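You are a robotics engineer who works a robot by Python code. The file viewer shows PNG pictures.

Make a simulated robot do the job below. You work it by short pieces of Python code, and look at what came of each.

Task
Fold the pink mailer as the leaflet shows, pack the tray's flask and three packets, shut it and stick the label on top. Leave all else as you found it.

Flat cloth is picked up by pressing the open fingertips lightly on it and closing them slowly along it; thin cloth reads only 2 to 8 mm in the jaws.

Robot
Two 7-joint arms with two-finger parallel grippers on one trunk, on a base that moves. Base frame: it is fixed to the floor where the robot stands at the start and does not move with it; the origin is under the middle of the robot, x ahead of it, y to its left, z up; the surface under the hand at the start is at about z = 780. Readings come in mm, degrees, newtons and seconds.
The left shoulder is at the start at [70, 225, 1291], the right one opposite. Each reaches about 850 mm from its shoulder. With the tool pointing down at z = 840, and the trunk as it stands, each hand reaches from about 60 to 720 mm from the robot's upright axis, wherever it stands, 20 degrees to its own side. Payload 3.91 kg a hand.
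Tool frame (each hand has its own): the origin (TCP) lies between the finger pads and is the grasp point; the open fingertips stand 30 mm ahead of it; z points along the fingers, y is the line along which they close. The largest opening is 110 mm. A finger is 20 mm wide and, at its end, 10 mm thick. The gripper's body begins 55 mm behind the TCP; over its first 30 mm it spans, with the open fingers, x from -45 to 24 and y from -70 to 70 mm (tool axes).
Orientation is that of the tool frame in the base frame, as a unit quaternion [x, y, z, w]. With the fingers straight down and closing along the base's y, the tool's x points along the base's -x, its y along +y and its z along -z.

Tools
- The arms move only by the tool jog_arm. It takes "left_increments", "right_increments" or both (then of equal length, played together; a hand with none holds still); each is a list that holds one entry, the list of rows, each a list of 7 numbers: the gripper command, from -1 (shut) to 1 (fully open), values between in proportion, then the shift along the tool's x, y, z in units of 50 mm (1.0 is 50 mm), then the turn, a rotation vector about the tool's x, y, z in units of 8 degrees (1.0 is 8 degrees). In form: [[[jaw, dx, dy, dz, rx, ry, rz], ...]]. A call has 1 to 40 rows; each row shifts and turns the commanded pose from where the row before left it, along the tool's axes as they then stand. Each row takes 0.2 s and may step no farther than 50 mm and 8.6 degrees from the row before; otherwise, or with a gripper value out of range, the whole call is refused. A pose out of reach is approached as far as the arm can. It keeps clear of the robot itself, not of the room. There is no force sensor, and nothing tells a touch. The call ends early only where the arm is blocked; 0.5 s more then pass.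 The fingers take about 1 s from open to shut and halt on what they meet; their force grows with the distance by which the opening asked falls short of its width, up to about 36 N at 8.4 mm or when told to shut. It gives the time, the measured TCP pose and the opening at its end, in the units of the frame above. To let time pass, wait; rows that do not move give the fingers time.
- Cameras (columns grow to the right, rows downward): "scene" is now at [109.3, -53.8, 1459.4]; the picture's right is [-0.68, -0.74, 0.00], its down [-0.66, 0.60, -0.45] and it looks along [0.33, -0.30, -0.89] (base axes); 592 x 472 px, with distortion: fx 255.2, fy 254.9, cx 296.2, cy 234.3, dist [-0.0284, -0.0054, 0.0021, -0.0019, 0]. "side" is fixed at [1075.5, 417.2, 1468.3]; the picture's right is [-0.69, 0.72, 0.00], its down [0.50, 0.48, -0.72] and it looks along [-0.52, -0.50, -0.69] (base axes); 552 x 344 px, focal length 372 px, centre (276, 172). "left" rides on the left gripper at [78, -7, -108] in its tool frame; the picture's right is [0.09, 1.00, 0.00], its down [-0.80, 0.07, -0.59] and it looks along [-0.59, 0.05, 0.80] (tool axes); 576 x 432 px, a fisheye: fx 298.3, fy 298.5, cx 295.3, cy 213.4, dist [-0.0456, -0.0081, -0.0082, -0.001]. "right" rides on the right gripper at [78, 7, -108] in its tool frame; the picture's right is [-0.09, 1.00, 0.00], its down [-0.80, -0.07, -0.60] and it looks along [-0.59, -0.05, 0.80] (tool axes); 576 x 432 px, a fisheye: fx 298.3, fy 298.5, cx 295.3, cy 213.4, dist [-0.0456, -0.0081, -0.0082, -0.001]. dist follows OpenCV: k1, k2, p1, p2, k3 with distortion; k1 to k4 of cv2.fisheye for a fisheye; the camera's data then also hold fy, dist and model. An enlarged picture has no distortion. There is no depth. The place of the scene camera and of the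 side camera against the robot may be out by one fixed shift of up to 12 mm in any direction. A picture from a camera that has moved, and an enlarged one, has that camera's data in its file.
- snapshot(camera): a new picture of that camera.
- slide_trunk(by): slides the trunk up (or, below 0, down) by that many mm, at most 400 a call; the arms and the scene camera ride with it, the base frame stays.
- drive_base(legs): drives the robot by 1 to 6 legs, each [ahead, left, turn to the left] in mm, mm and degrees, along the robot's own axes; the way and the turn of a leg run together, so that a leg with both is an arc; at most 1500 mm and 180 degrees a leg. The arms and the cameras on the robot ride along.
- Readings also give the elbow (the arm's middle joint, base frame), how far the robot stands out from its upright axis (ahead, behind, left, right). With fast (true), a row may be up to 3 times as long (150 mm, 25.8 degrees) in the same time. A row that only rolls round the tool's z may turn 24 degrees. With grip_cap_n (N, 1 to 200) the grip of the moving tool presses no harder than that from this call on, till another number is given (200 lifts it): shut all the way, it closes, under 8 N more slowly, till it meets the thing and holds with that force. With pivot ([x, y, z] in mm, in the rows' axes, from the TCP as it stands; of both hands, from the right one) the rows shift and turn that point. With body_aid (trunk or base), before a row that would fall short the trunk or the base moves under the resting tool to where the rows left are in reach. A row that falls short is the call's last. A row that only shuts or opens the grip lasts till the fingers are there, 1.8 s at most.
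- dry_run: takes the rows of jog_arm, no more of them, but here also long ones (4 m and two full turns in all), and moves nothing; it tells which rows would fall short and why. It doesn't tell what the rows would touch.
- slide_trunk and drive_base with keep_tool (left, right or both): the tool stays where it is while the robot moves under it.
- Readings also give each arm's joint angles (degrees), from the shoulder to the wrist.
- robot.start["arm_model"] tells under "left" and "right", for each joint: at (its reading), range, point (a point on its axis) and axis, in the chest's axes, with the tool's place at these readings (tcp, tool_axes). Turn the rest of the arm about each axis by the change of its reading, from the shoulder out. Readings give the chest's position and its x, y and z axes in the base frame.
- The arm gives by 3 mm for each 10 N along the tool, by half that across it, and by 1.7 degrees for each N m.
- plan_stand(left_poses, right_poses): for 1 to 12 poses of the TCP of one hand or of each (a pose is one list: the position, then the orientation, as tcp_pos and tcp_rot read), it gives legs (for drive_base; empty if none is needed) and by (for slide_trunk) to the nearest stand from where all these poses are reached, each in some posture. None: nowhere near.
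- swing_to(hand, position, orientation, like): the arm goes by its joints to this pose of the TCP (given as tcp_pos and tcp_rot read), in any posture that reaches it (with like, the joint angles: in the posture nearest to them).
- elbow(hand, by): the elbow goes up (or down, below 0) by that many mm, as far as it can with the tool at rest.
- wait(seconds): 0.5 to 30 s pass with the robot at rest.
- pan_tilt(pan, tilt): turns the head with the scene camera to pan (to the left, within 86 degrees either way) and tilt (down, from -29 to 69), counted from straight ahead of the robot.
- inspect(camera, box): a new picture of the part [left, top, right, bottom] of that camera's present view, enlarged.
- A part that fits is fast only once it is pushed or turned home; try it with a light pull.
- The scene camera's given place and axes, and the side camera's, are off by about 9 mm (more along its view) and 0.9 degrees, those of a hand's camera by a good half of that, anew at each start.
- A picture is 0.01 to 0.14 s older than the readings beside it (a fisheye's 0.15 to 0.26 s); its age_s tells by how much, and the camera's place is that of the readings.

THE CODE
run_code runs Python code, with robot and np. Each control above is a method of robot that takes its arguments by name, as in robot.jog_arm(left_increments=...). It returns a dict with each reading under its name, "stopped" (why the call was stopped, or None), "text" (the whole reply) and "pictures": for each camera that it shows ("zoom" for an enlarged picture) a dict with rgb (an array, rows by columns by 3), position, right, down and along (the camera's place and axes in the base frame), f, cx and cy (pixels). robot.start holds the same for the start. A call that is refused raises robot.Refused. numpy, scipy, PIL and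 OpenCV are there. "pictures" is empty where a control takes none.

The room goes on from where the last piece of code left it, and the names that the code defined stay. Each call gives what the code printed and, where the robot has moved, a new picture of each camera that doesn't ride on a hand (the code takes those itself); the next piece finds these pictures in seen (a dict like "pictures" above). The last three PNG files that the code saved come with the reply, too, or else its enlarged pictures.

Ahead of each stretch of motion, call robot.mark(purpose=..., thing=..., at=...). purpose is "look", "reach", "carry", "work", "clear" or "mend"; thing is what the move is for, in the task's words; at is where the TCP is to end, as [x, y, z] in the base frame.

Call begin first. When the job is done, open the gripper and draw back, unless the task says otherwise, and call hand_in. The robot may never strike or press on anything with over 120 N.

Request:
begin()

```text
The code runs in /workdir/runs/start0.
clock: 0.0
left_tcp_pos: [442.7, -21.7, 917.5]
left_tcp_rot: [0.001, 1.0, 0.001, -0.001]
left_grip_width: 109.9
left_joint angles: [14.1, -6.4, -36.0, 94.5, 9.6, -109.8, 27.3]
left_elbow: [156.4, 180.6, 1007.2]
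right_tcp_pos: [364.4, -494.3, 979.7]
right_tcp_rot: [0.0, 1.0, 0.001, 0.0]
right_grip_width: 110.1
right_joint angles: [-11.3, 110.3, -14.8, 106.0, -59.0, 12.0, 108.8]
right_elbow: [108.9, -507.9, 1383.6]
trunk travel left (down, up): [-786.0, 154.0]
robot x, y, heading: [3.5, 2.2, 0.2]
stands out: [493.0, 265.0, 283.0, 579.0]
chest position: [3.7, -2.3, 1290.1]
chest axes: [[1.0, 0.0, -0.003], [0.0, 1.0, 0.0024], [0.003, -0.0024, 1.0]]
head pan, tilt: [-42.5, 63.0]
at 0 s; pictures: scene, side
```

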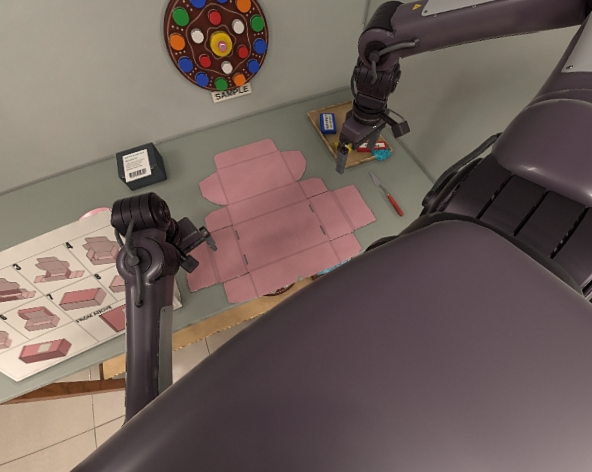

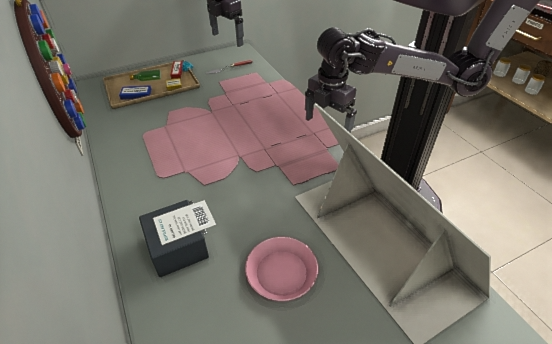

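```python
from PIL import Image
print(robot.start.keys())
def save(p,name,scale=1):
    im=Image.fromarray(p['rgb'])
    if scale!=1: im=im.resize((int(im.width*scale),int(im.height*scale)),Image.LANCZOS)
    im.save(name)
r=robot.inspect(camera='scene',box=[0,200,150,400])
print(r['text'])
z=r['pictures']['zoom']; print({k:v for k,v in z.items() if k!='rgb'}, z['rgb'].shape)
save(z,'a.png')
r=robot.inspect(camera='scene',box=[175,120,395,320])
save(r['pictures']['zoom'],'b.png')
r=robot.inspect(camera='side',box=[130,50,370,210])
save(r['pictures']['zoom'],'c.png')
print(robot.start['arm_model'])
```

```text
dict_keys(['stopped', 'text', 'clock', 'left_tcp_pos', 'left_tcp_rot', 'left_grip_width', 'left_joint angles', 'left_elbow', 'right_tcp_pos', 'right_tcp_rot', 'right_grip_width', 'right_joint angles', 'right_elbow', 'trunk travel left (down, up)', 'robot x, y, heading', 'stands out', 'chest position', 'chest axes', 'head pan, tilt', 'pictures', 'arm_model'])
2.22 times; it has an f, cx and cy of its own
{'position': array([ 109.3,  -53.8, 1459.4]), 'right': array([-6.751e-01, -7.377e-01,  3.000e-04]), 'down': array([-0.6585,  0.6024, -0.4512]), 'along': array([ 0.3327, -0.3047, -0.8924]), 'f': 566.0, 'cx': 786.4, 'cy': 81.9, 'age_s': 0.043} (476, 592, 3)
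{'left': {'at': [14.14, -6.39, -36.0, 94.48, 9.6, -109.75, 27.32], 'range': [[-66.0, 170.0], [-23.0, 147.0], [-147.0, 147.0], [2.0, 144.0], [-84.0, 84.0], [-115.0, 115.0], [-172.0, 172.0]], 'point': [[66.1, 158.1, 0.0], [66.1, 228.1, -0.2], [88.2, 217.9, -86.8], [155.2, 182.3, -283.7], [373.9, 15.9, -205.8], [436.5, -16.4, -180.0], [436.8, -16.6, -235.0]], 'axis': [[0.0, -1.0, 0.0024], [0.969, 0.0006, 0.2472], [-0.2457, 0.1136, 0.9627], [-0.5918, -0.8042, -0.0561], [-0.3048, 0.1588, 0.9391], [-0.4591, -0.8884, 0.0012], [-0.0049, 0.0039, 1.0]], 'slides': [False, False, False, False, False, False, False], 'tcp': [437.5, -17.1, -370.0], 'tool_axes': [[-1.0, 0.0001, -0.0049], [0.0001, 1.0, -0.0039], [0.0049, -0.0039, -1.0]]}, 'right': {'at': [-11.31, 110.31, -14.8, 106.03, -59.02, 12.02, 108.81], 'range': [[-66.0, 170.0], [-23.0, 147.0], [-147.0, 147.0], [2.0, 144.0], [-84.0, 84.0], [-115.0, 115.0], [-172.0, 172.0]], 'point': [[66.1, -151.9, 0.8], [66.1, -221.9, 0.9], [72.1, -306.2, 31.8], [104.3, -504.8, 95.3], [352.4, -474.2, -42.9], [357.8, -489.2, -116.1], [358.1, -489.4, -171.1]], 'axis': [[0.0, -1.0, 0.0024], [-0.9812, 0.0005, 0.1931], [0.067, -0.937, 0.3428], [0.4258, 0.3376, 0.8395], [0.3135, -0.9254, 0.2131], [0.9469, 0.3216, 0.0035], [0.0049, -0.0035, -1.0]], 'slides': [False, False, False, False, False, False, False], 'tcp': [358.7, -489.9, -306.1], 'tool_axes': [[-1.0, 0.0008, -0.0049], [0.0008, 1.0, -0.0035], [0.0049, -0.0035, -1.0]]}}
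at 0 s; pictures: a.png, b.png, c.png
```

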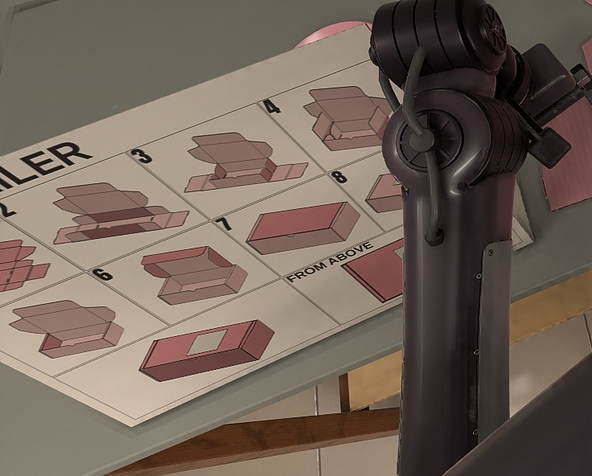

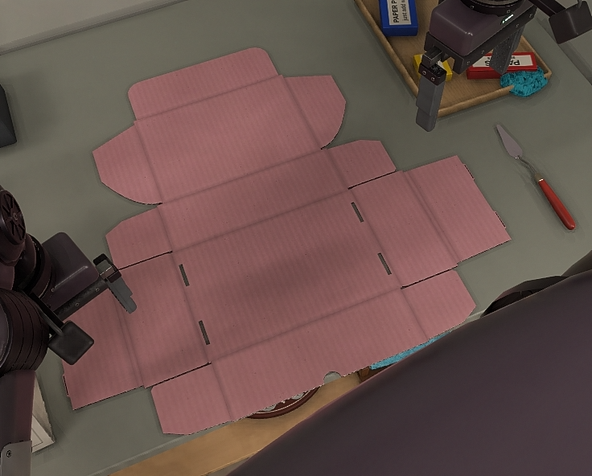

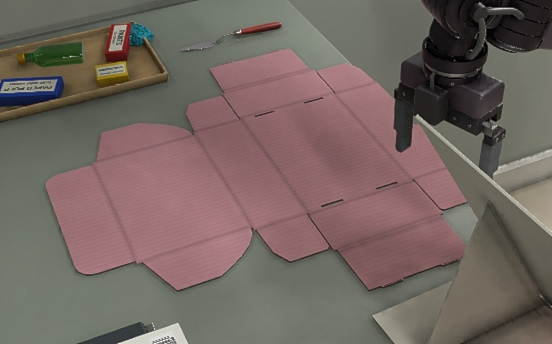

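```python
import numpy as np, cv2
L=robot.snapshot(camera='left'); R=robot.snapshot(camera='right')
print(L['text']); 
save(L['pictures']['left'],'a.png',1.5); save(R['pictures']['right'],'b.png',1.5)
print({k:v for k,v in L['pictures']['left'].items() if k!='rgb'})
print({k:v for k,v in robot.start['pictures']['scene'].items() if k!='rgb'})
print({k:v for k,v in robot.start['pictures']['side'].items() if k!='rgb'})
r=robot.inspect(camera='side',box=[90,50,220,120]); save(r['pictures']['zoom'],'c.png',1.5)
```

```text
taken
{'position': array([ 365. ,  -27.4, 1027.5]), 'right': array([-8.700e-02,  9.962e-01,  9.000e-04]), 'down': array([0.8018, 0.0694, 0.5935]), 'along': array([ 0.5912,  0.0524, -0.8048]), 'f': 298.3, 'cx': 295.3, 'cy': 213.4, 'fy': 298.5, 'dist': array([-0.0456, -0.0081, -0.0082, -0.001 ]), 'model': 'fisheye', 'age_s': 0.249}
{'position': array([ 109.3,  -53.8, 1459.4]), 'right': array([-6.751e-01, -7.377e-01,  3.000e-04]), 'down': array([-0.6585,  0.6024, -0.4512]), 'along': array([ 0.3327, -0.3047, -0.8924]), 'f': 255.2, 'cx': 296.2, 'cy': 234.3, 'fy': 254.9, 'dist': array([-0.0284, -0.0054,  0.0021, -0.0019,  0.    ]), 'model': 'radial', 'age_s': 0.043}
{'position': array([1075.5,  417.2, 1468.3]), 'right': array([-0.6924,  0.7216,  0.    ]), 'down': array([ 0.4996,  0.4794, -0.7215]), 'along': array([-0.5206, -0.4995, -0.6925]), 'f': 371.7, 'cx': 276.0, 'cy': 172.0, 'age_s': 0.091}
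at 0 s; pictures: a.png, b.png, c.png
```

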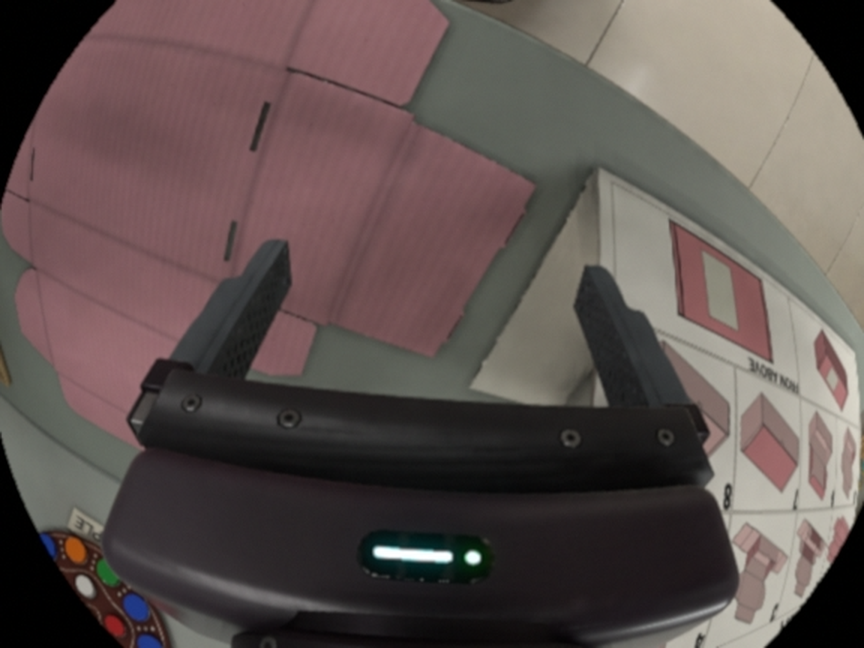

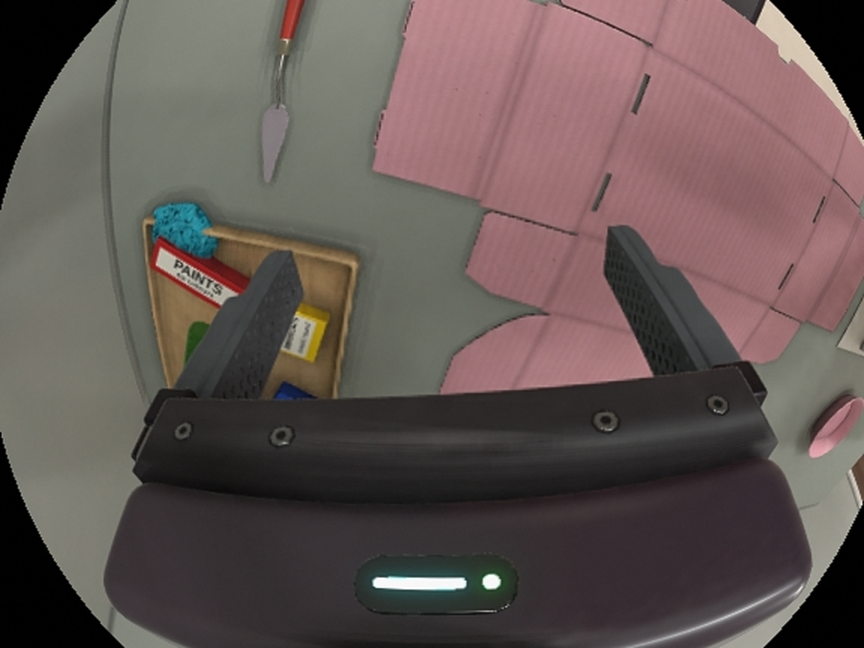

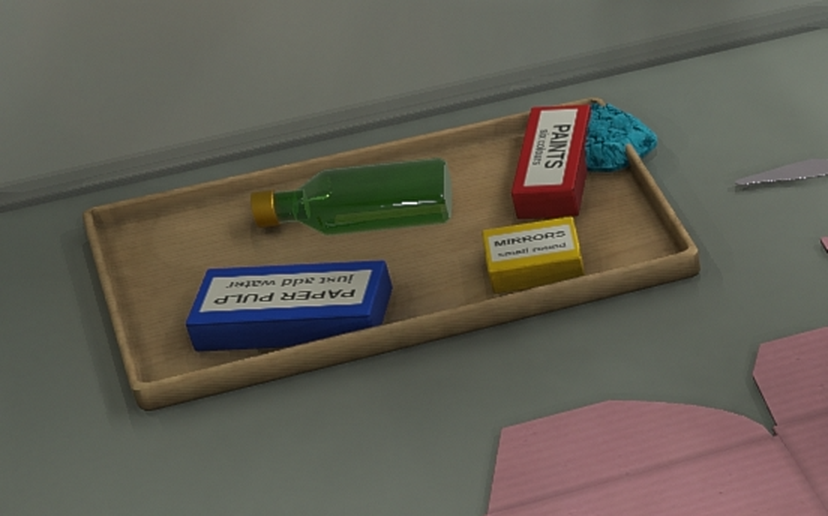

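```python
S0=robot.start['pictures']
L0=L['pictures']['left']; R0=R['pictures']['right']
# high-res enlargements from the present views, for measuring
Z={}
Z['sceneA']=robot.inspect(camera='scene',box=[175,120,395,320])['pictures']['zoom']
Z['sideA']=robot.inspect(camera='side',box=[130,50,370,210])['pictures']['zoom']
def tiles(cam,boxes):
    return [robot.inspect(camera=cam,box=b)['pictures']['zoom'] for b in boxes]
Z['sceneT']=tiles('scene',[[180,130,300,226],[260,130,380,226],[180,216,300,312],[270,195,390,291],[295,90,415,186],[100,125,190,197]])
Z['sideT']=tiles('side',[[135,100,255,175],[195,65,315,140],[235,115,355,190],[90,50,220,131],[130,190,230,280]])
robot.mark(purpose='look',thing='leaflet',at=[442.7,-21.7,917.5])
r=robot.pan_tilt(pan=25,tilt=55)
print(r['text'])
```

```text
clock: 1.8
left_tcp_pos: [443.0, -22.1, 917.7]
left_tcp_rot: [0.001, 1.0, 0.001, -0.001]
left_grip_width: 109.9
left_joint angles: [14.3, -6.5, -36.0, 94.3, 9.6, -109.8, 27.4]
left_elbow: [159.8, 180.4, 1007.0]
right_tcp_pos: [364.6, -493.9, 979.5]
right_tcp_rot: [0.0, 1.0, 0.001, 0.0]
right_grip_width: 110.1
right_joint angles: [-11.5, 110.2, -14.5, 105.9, -59.1, 12.1, 108.8]
right_elbow: [108.8, -506.5, 1382.3]
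trunk travel left (down, up): [-786.0, 154.0]
robot x, y, heading: [3.5, 2.2, 0.2]
stands out: [494.0, 265.0, 283.0, 579.0]
chest position: [3.7, -2.2, 1290.1]
chest axes: [[1.0, 0.0, -0.003], [0.0, 1.0, 0.0024], [0.003, -0.0024, 1.0]]
head pan, tilt: [24.9, 55.0]
at 2 s; pictures: scene, side, 018_zoom.png, 019_zoom.png, 020_zoom.png
```

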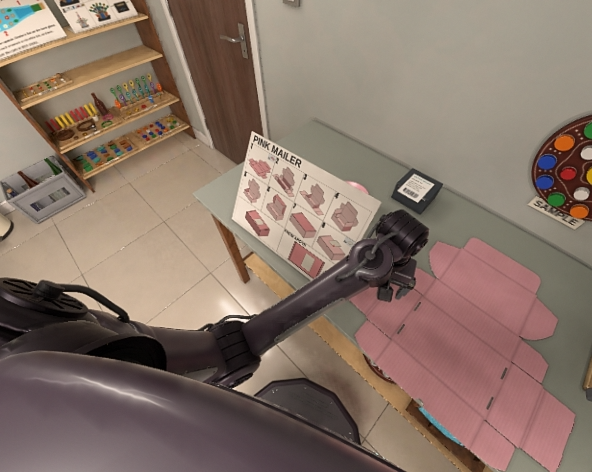

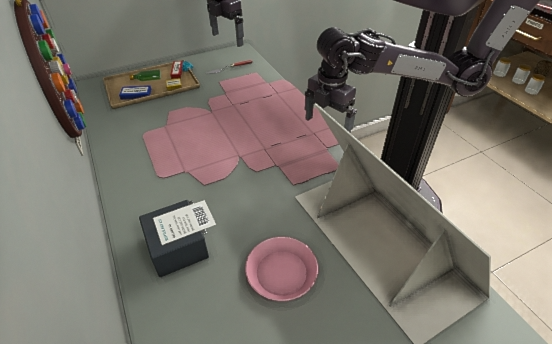

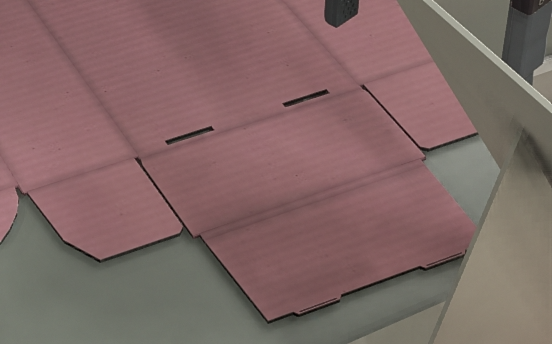

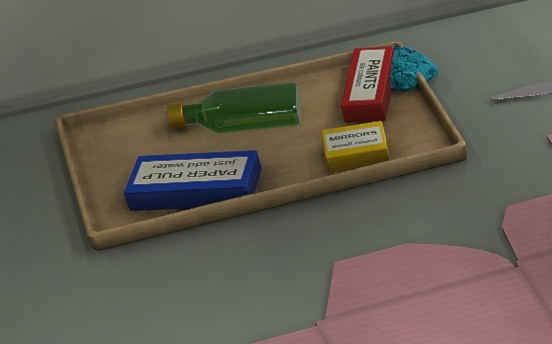

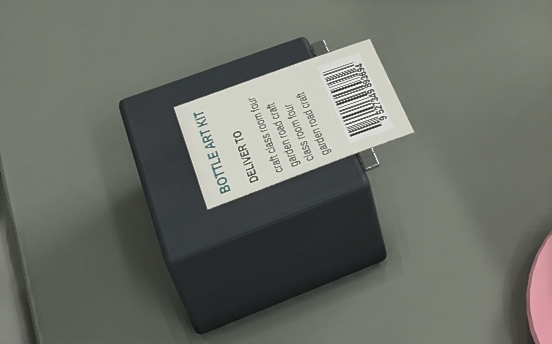

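```python
S1=seen
r=robot.inspect(camera='scene',box=[225,125,385,285]); save(r['pictures']['zoom'],'a.png',2)
r=robot.inspect(camera='scene',box=[235,140,335,220]); save(r['pictures']['zoom'],'b.png',2)
r=robot.inspect(camera='scene',box=[280,185,380,285]); save(r['pictures']['zoom'],'c.png',2)
```

```text
at 2 s; pictures: a.png, b.png, c.png
```

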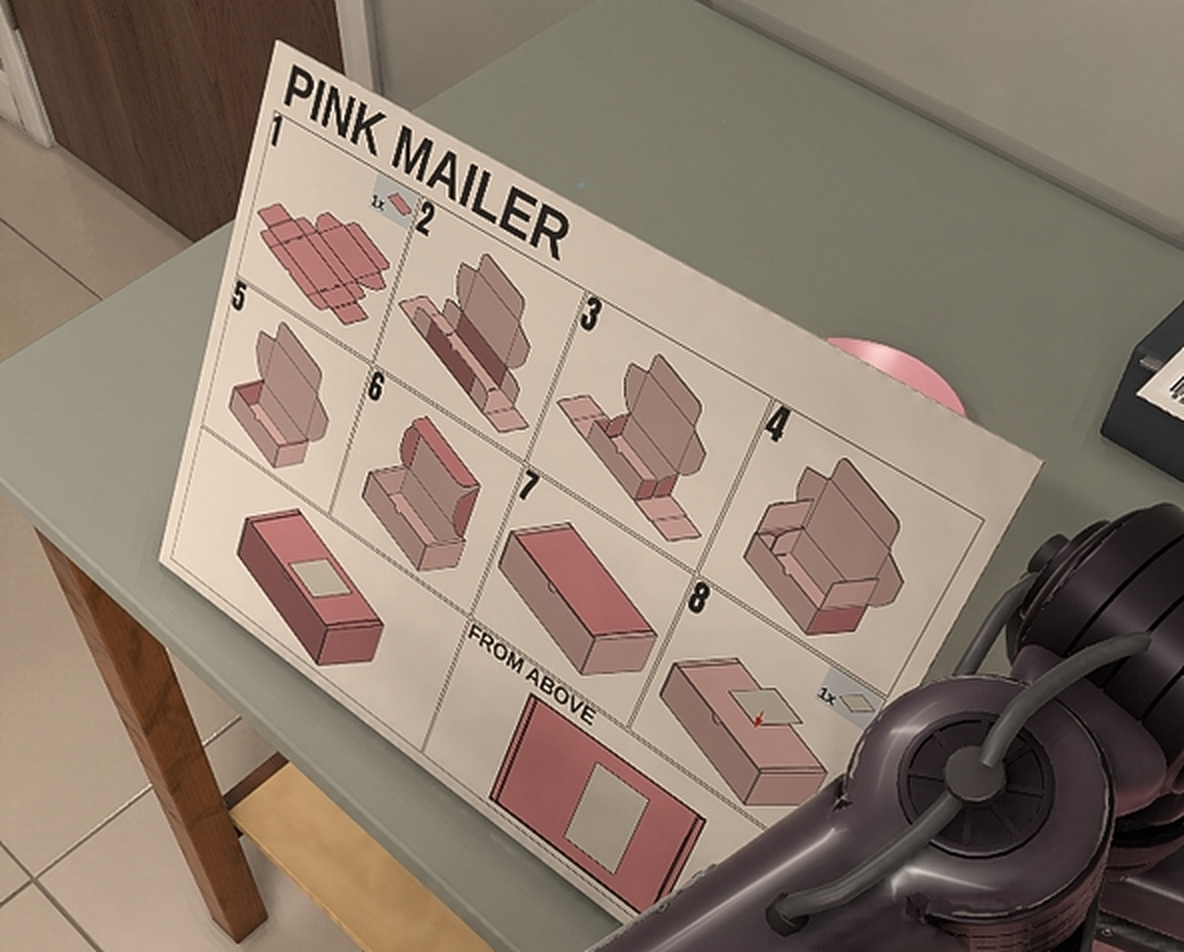

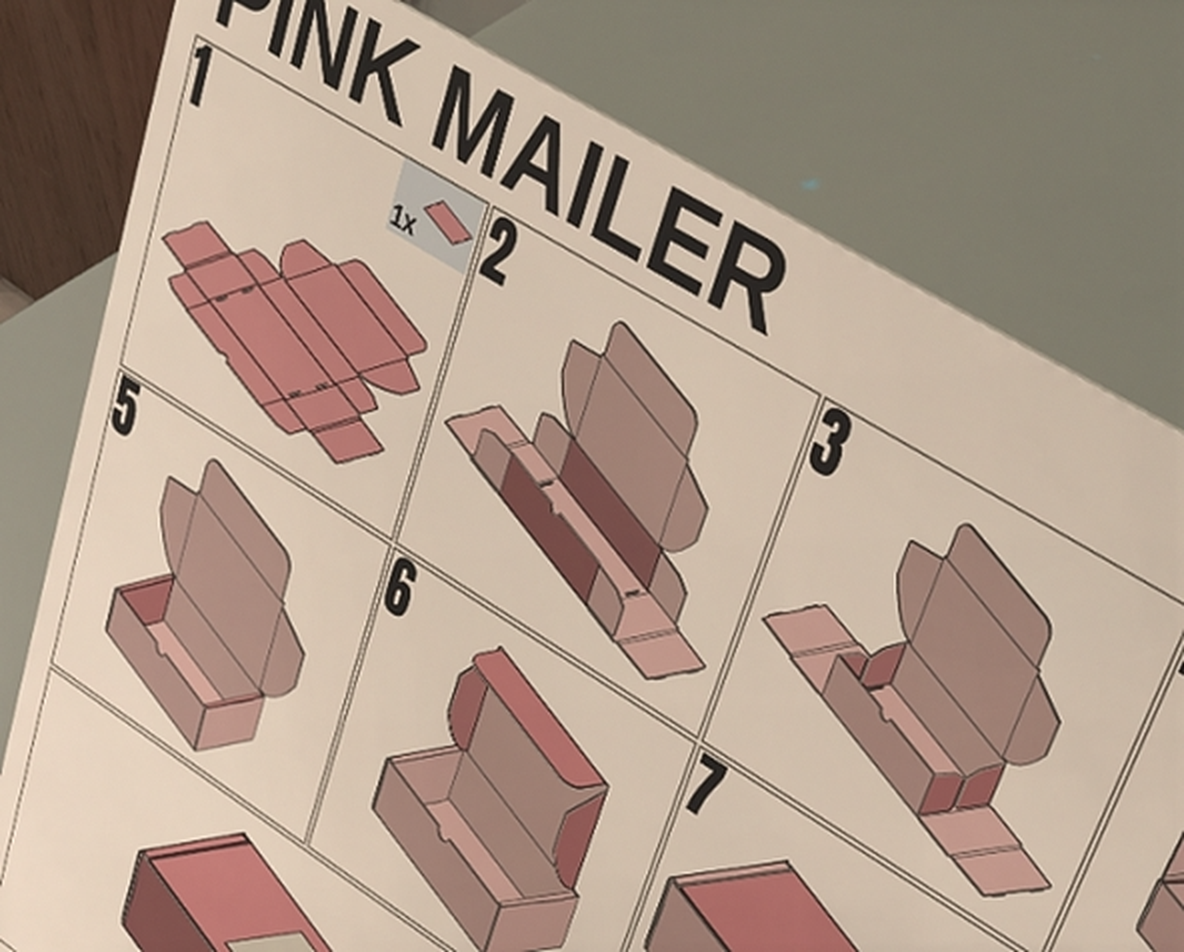

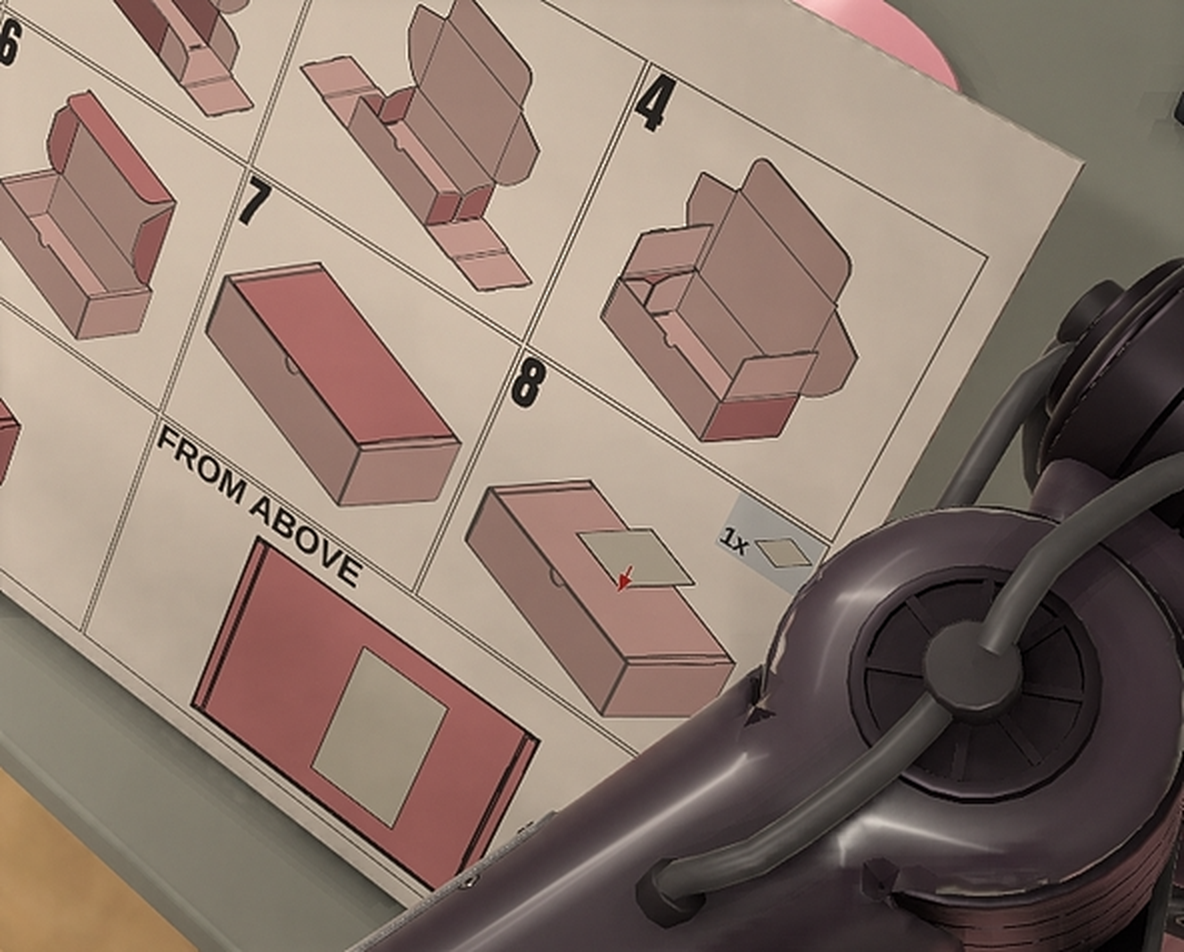

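```python
from scipy.spatial.transform import Rotation as Rot
from PIL import ImageDraw
def proj(p,P):
    P=np.asarray(P,float); sh=P.shape[:-1]
    d=P.reshape(-1,3)-p['position']
    X=d@p['right']; Y=d@p['down']; Zc=d@p['along']
    fy=p.get('fy',p['f']); m=p.get('model')
    if m=='fisheye':
        r=np.hypot(X,Y); th=np.arctan2(r,Zc); k=p['dist']
        td=th*(1+k[0]*th**2+k[1]*th**4+k[2]*th**6+k[3]*th**8)
        s=td/np.maximum(r,1e-9); x=X*s; y=Y*s
        bad=th>1.35
    else:
        x=X/Zc; y=Y/Zc; bad=Zc<1
        if m is not None and 'dist' in p:
            k1,k2,p1,p2,k3=p['dist']; r2=x*x+y*y
            bad=bad|(r2>3.2)
            f=1+k1*r2+k2*r2**2+k3*r2**3
            x,y=x*f+2*p1*x*y+p2*(r2+2*x*x), y*f+p1*(r2+2*y*y)+2*p2*x*y
    u=p['f']*x+p['cx']; v=fy*y+p['cy']
    u[bad]=-1e4; v[bad]=-1e4
    return np.stack([u,v],-1).reshape(*sh,2)
def ray(p,uv):
    u,v=uv; fy=p.get('fy',p['f']); m=p.get('model')
    K=np.array([[p['f'],0,p['cx']],[0,fy,p['cy']],[0,0,1.]])
    if m=='fisheye':
        x=(u-p['cx'])/p['f']; y=(v-p['cy'])/fy; td=np.hypot(x,y); th=td; k=p['dist']
        for i in range(50):
            th=td/(1+k[0]*th**2+k[1]*th**4+k[2]*th**6+k[3]*th**8)
        d=np.array([x/max(td,1e-9)*np.sin(th),y/max(td,1e-9)*np.sin(th),np.cos(th)])
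    elif m is not None:
        x,y=cv2.undistortPoints(np.array([[[u,v]]],float),K,np.array(p['dist']))[0,0]; d=np.array([x,y,1])
    else: d=np.array([(u-p['cx'])/p['f'],(v-p['cy'])/fy,1])
    w=d[0]*p['right']+d[1]*p['down']+d[2]*p['along']
    return w/np.linalg.norm(w)
def onz(p,uv,z):
    w=ray(p,uv); return p['position']+w*(z-p['position'][2])/w[2]
def tri(obs):
    A=np.zeros((3,3));b=np.zeros(3)
    for p,uv in obs:
        w=ray(p,uv); M=np.eye(3)-np.outer(w,w); A+=M; b+=M@p['position']
    X=np.linalg.solve(A,b)
    return X,[round(float(np.linalg.norm(np.cross(X-p['position'],ray(p,uv)))),1) for p,uv in obs]
def ortho(ps,z,xr,yr,s=2,grid=50,name=None):
    # picture: up = +x, left = +y
    if isinstance(ps,dict): ps=[ps]
    xs=np.arange(xr[1],xr[0],-1/s); ys=np.arange(yr[1],yr[0],-1/s)
    P=np.stack(list(np.meshgrid(xs,ys,indexing='ij'))+[np.full((len(xs),len(ys)),z)],-1)
    out=np.zeros((len(xs),len(ys),3),np.uint8)
    for p in ps:
        uv=proj(p,P).astype(np.float32); h,w=p['rgb'].shape[:2]
        im=cv2.remap(p['rgb'],uv[...,0]-0.5,uv[...,1]-0.5,cv2.INTER_CUBIC)
        ok=(uv[...,0]>2)&(uv[...,0]<w-2)&(uv[...,1]>2)&(uv[...,1]<h-2)
        out[ok]=im[ok]
    im=Image.fromarray(out); d=ImageDraw.Draw(im)
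    if grid:
        for x in range(int(np.ceil(xr[0]/grid))*grid,xr[1],grid):
            for y in range(int(np.ceil(yr[0]/grid))*grid,yr[1],grid):
                u=(yr[1]-y)*s; v=(xr[1]-x)*s
                d.line([u-4,v,u+4,v],fill=(255,255,0)); d.line([u,v-4,u,v+4],fill=(255,255,0))
            d.text((2,(xr[1]-x)*s-5),str(x),fill=(0,255,255))
        for y in range(int(np.ceil(yr[0]/grid))*grid,yr[1],grid):
            d.text(((yr[1]-y)*s-8,2),str(y),fill=(0,255,255))
    if name: im.save(name)
    return im
Z['scene2']=tiles('scene',[[340,225,480,337],[440,225,580,337],[345,300,485,412],[440,330,590,450],[440,360,580,472],[380,160,460,224]])
ortho([S0['scene'],Z['sceneA']]+Z['sceneT'],783,(250,800),(-560,60),name='a.png')
ortho([S0['side'],Z['sideA']]+Z['sideT'],783,(250,800),(-560,60),name='b.png')
ortho([S1['scene']]+Z['scene2'],783,(250,800),(-560,60),name='c.png')
```

```text
at 2 s; pictures: a.png, b.png, c.png
```

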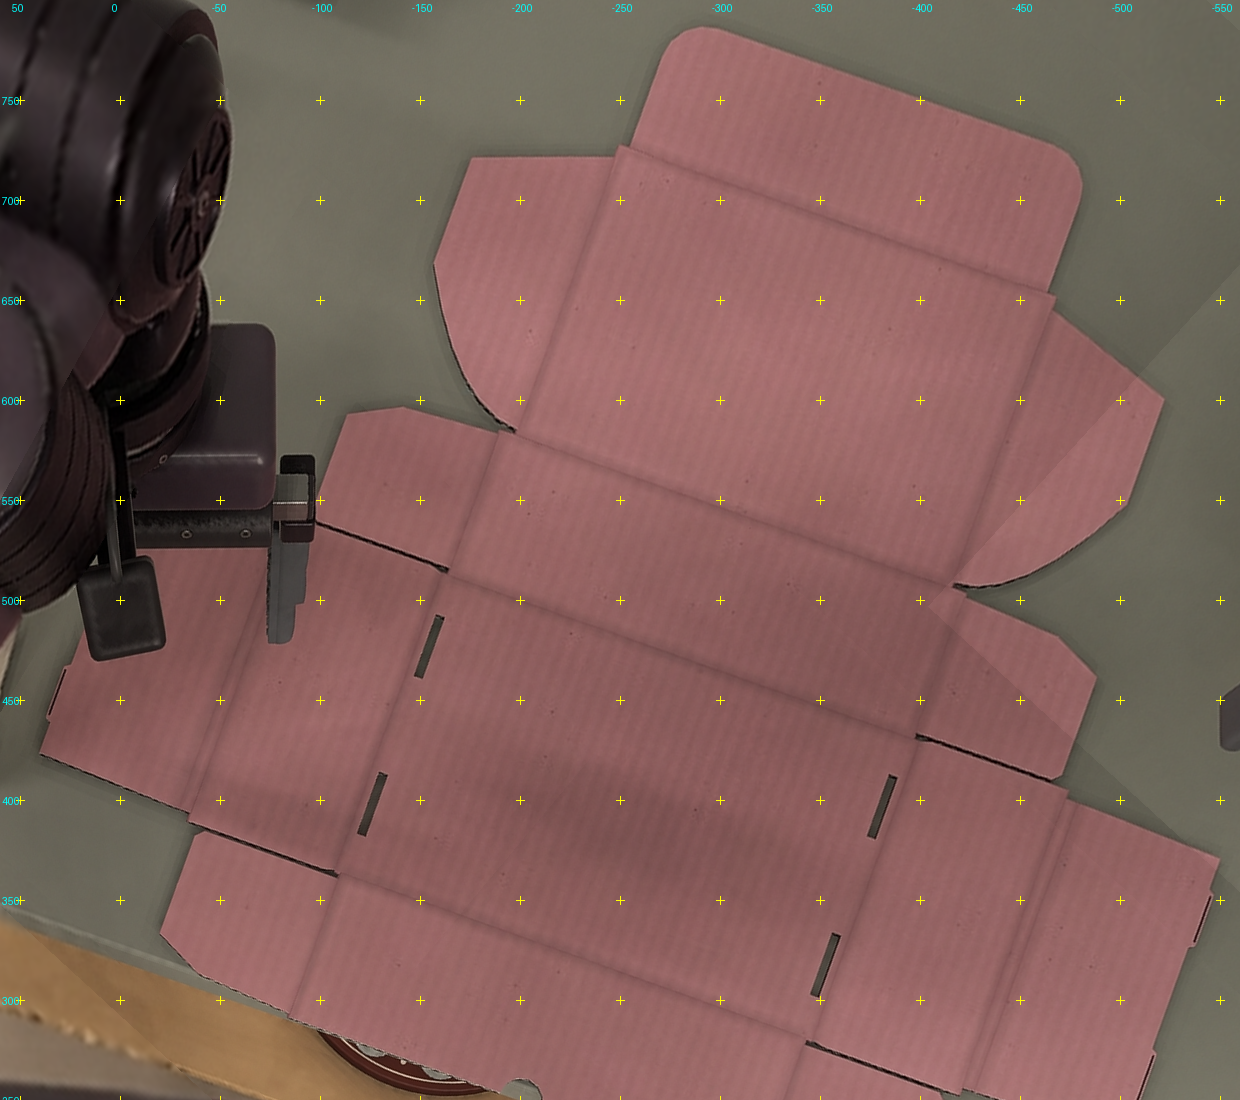

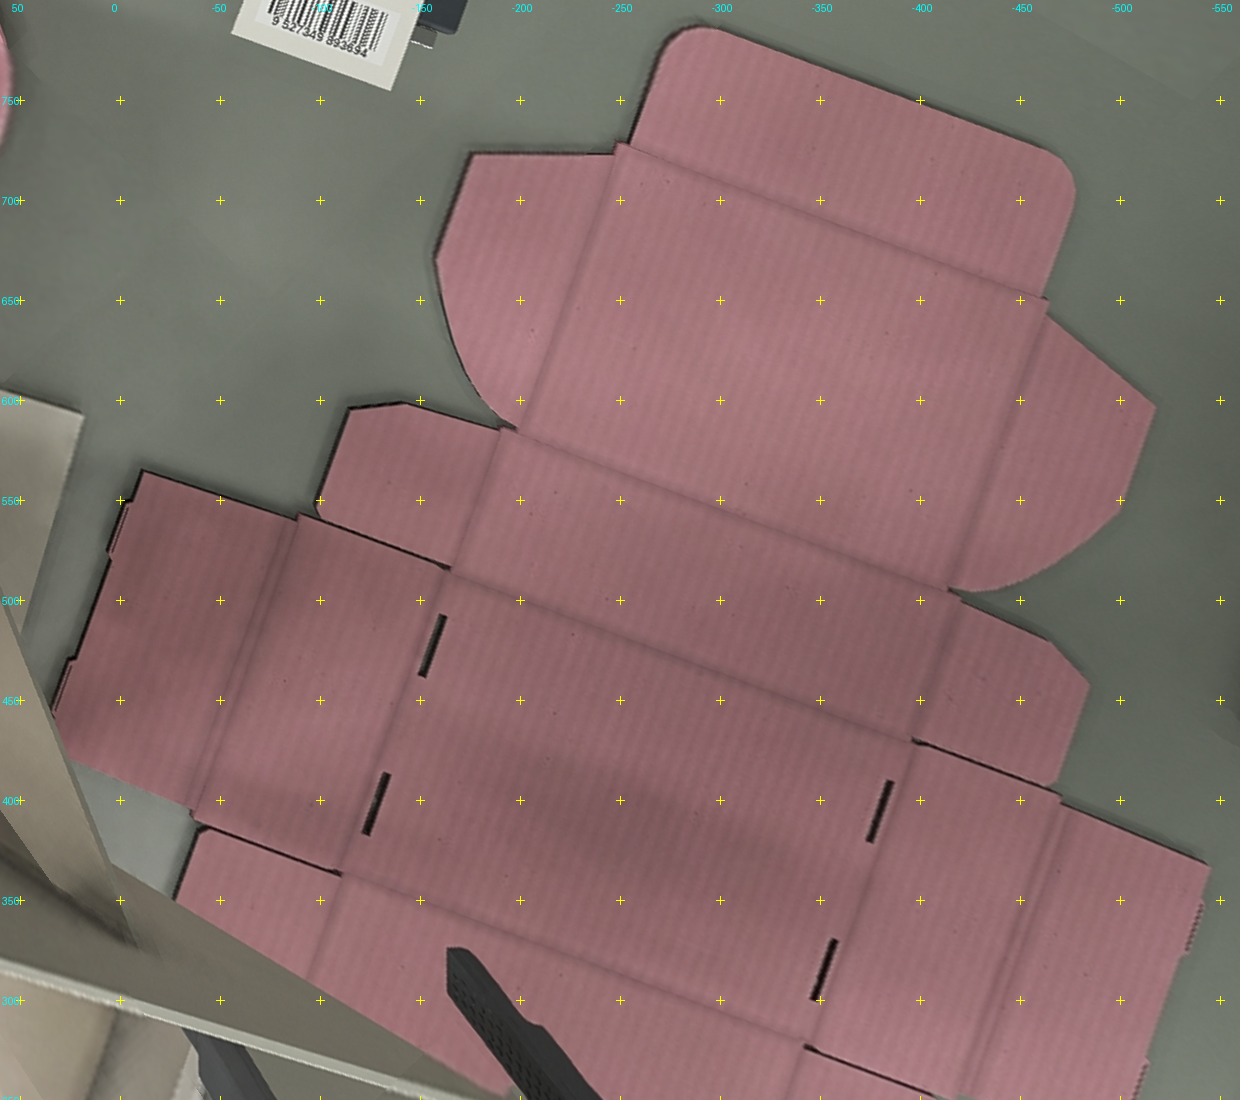

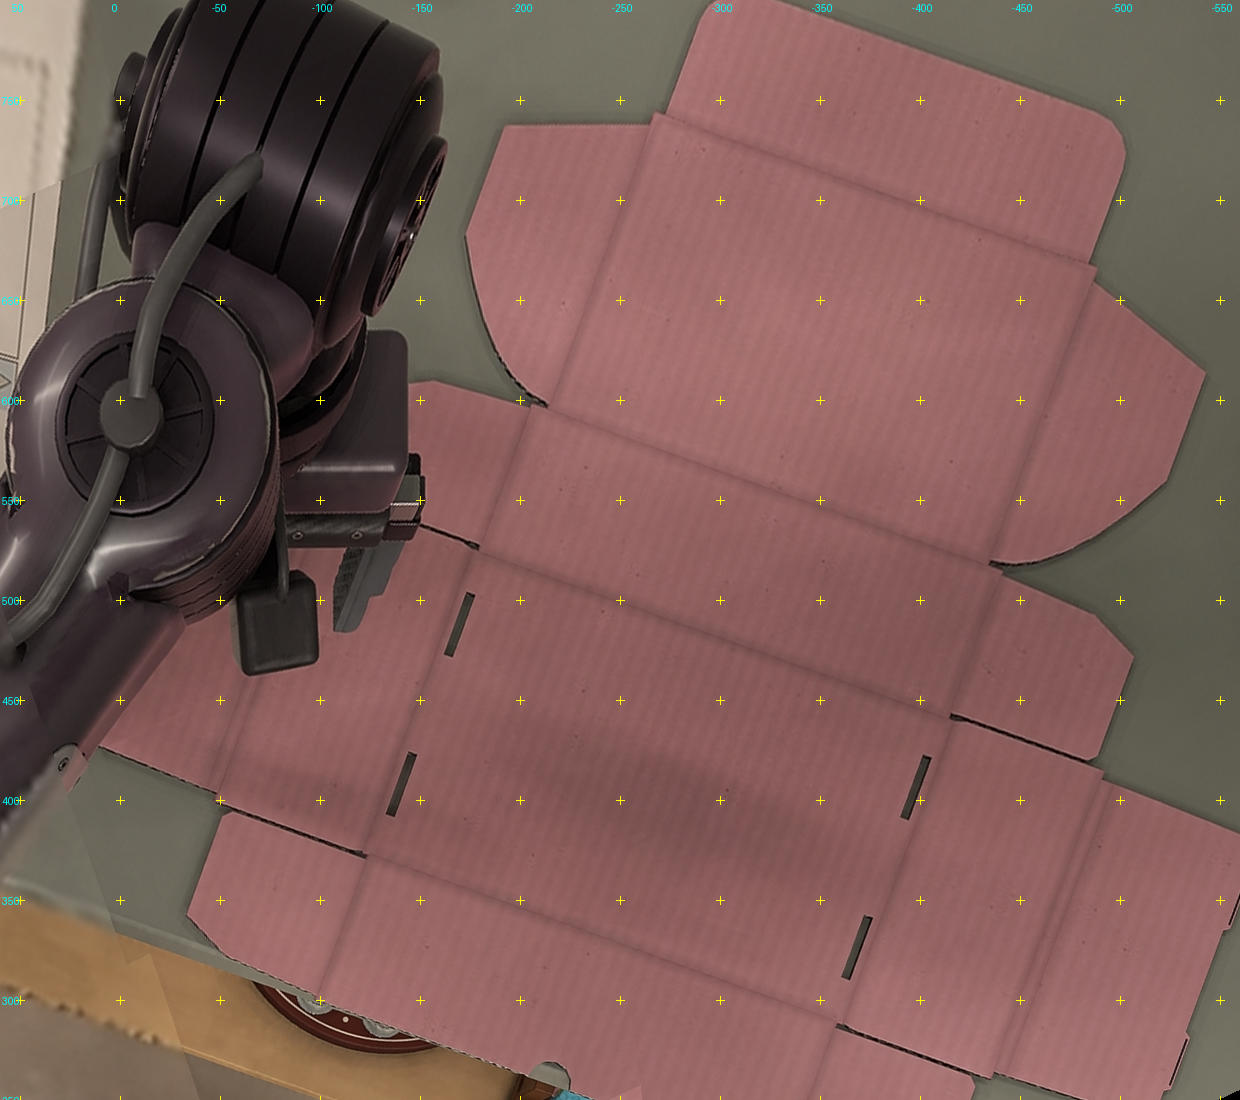

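```python
Z['leftT']=tiles('left',[[0,0,200,150],[130,0,330,150],[180,80,380,230],[180,150,380,300],[0,120,200,270],[280,60,480,210]])
Z['rightT']=tiles('right',[[230,0,430,150],[370,0,570,150],[280,120,480,270],[390,100,576,240],[80,110,280,260],[130,0,330,150]])
ortho([L0]+Z['leftT'],783,(200,750),(-560,60),name='a.png')
ortho([R0]+Z['rightT'],783,(150,700),(-620,0),name='b.png')
ortho([S0['scene']],780,(-100,1100),(-1000,400),s=0.9,grid=100,name='c.png')
print({k:v for k,v in Z['leftT'][0].items() if k!='rgb'})
print({k:v for k,v in S1['scene'].items() if k!='rgb'})
```

```text
{'position': array([ 365.4,  -27.8, 1027.9]), 'right': array([-0.087 ,  0.9962,  0.0021]), 'down': array([0.8025, 0.0688, 0.5927]), 'along': array([ 0.5903,  0.0532, -0.8054]), 'f': 300.1, 'cx': 643.4, 'cy': 643.4, 'age_s': 0.254}
{'position': array([ 132.8,   32.9, 1470.8]), 'right': array([ 0.4218, -0.9067, -0.0034]), 'down': array([-0.7441, -0.344 , -0.5728]), 'along': array([ 0.5181,  0.2441, -0.8197]), 'f': 255.2, 'cx': 296.2, 'cy': 234.3, 'fy': 254.9, 'dist': array([-0.0284, -0.0054,  0.0021, -0.0019,  0.    ]), 'model': 'radial', 'age_s': 0.048}
at 2 s; pictures: a.png, b.png, c.png
```

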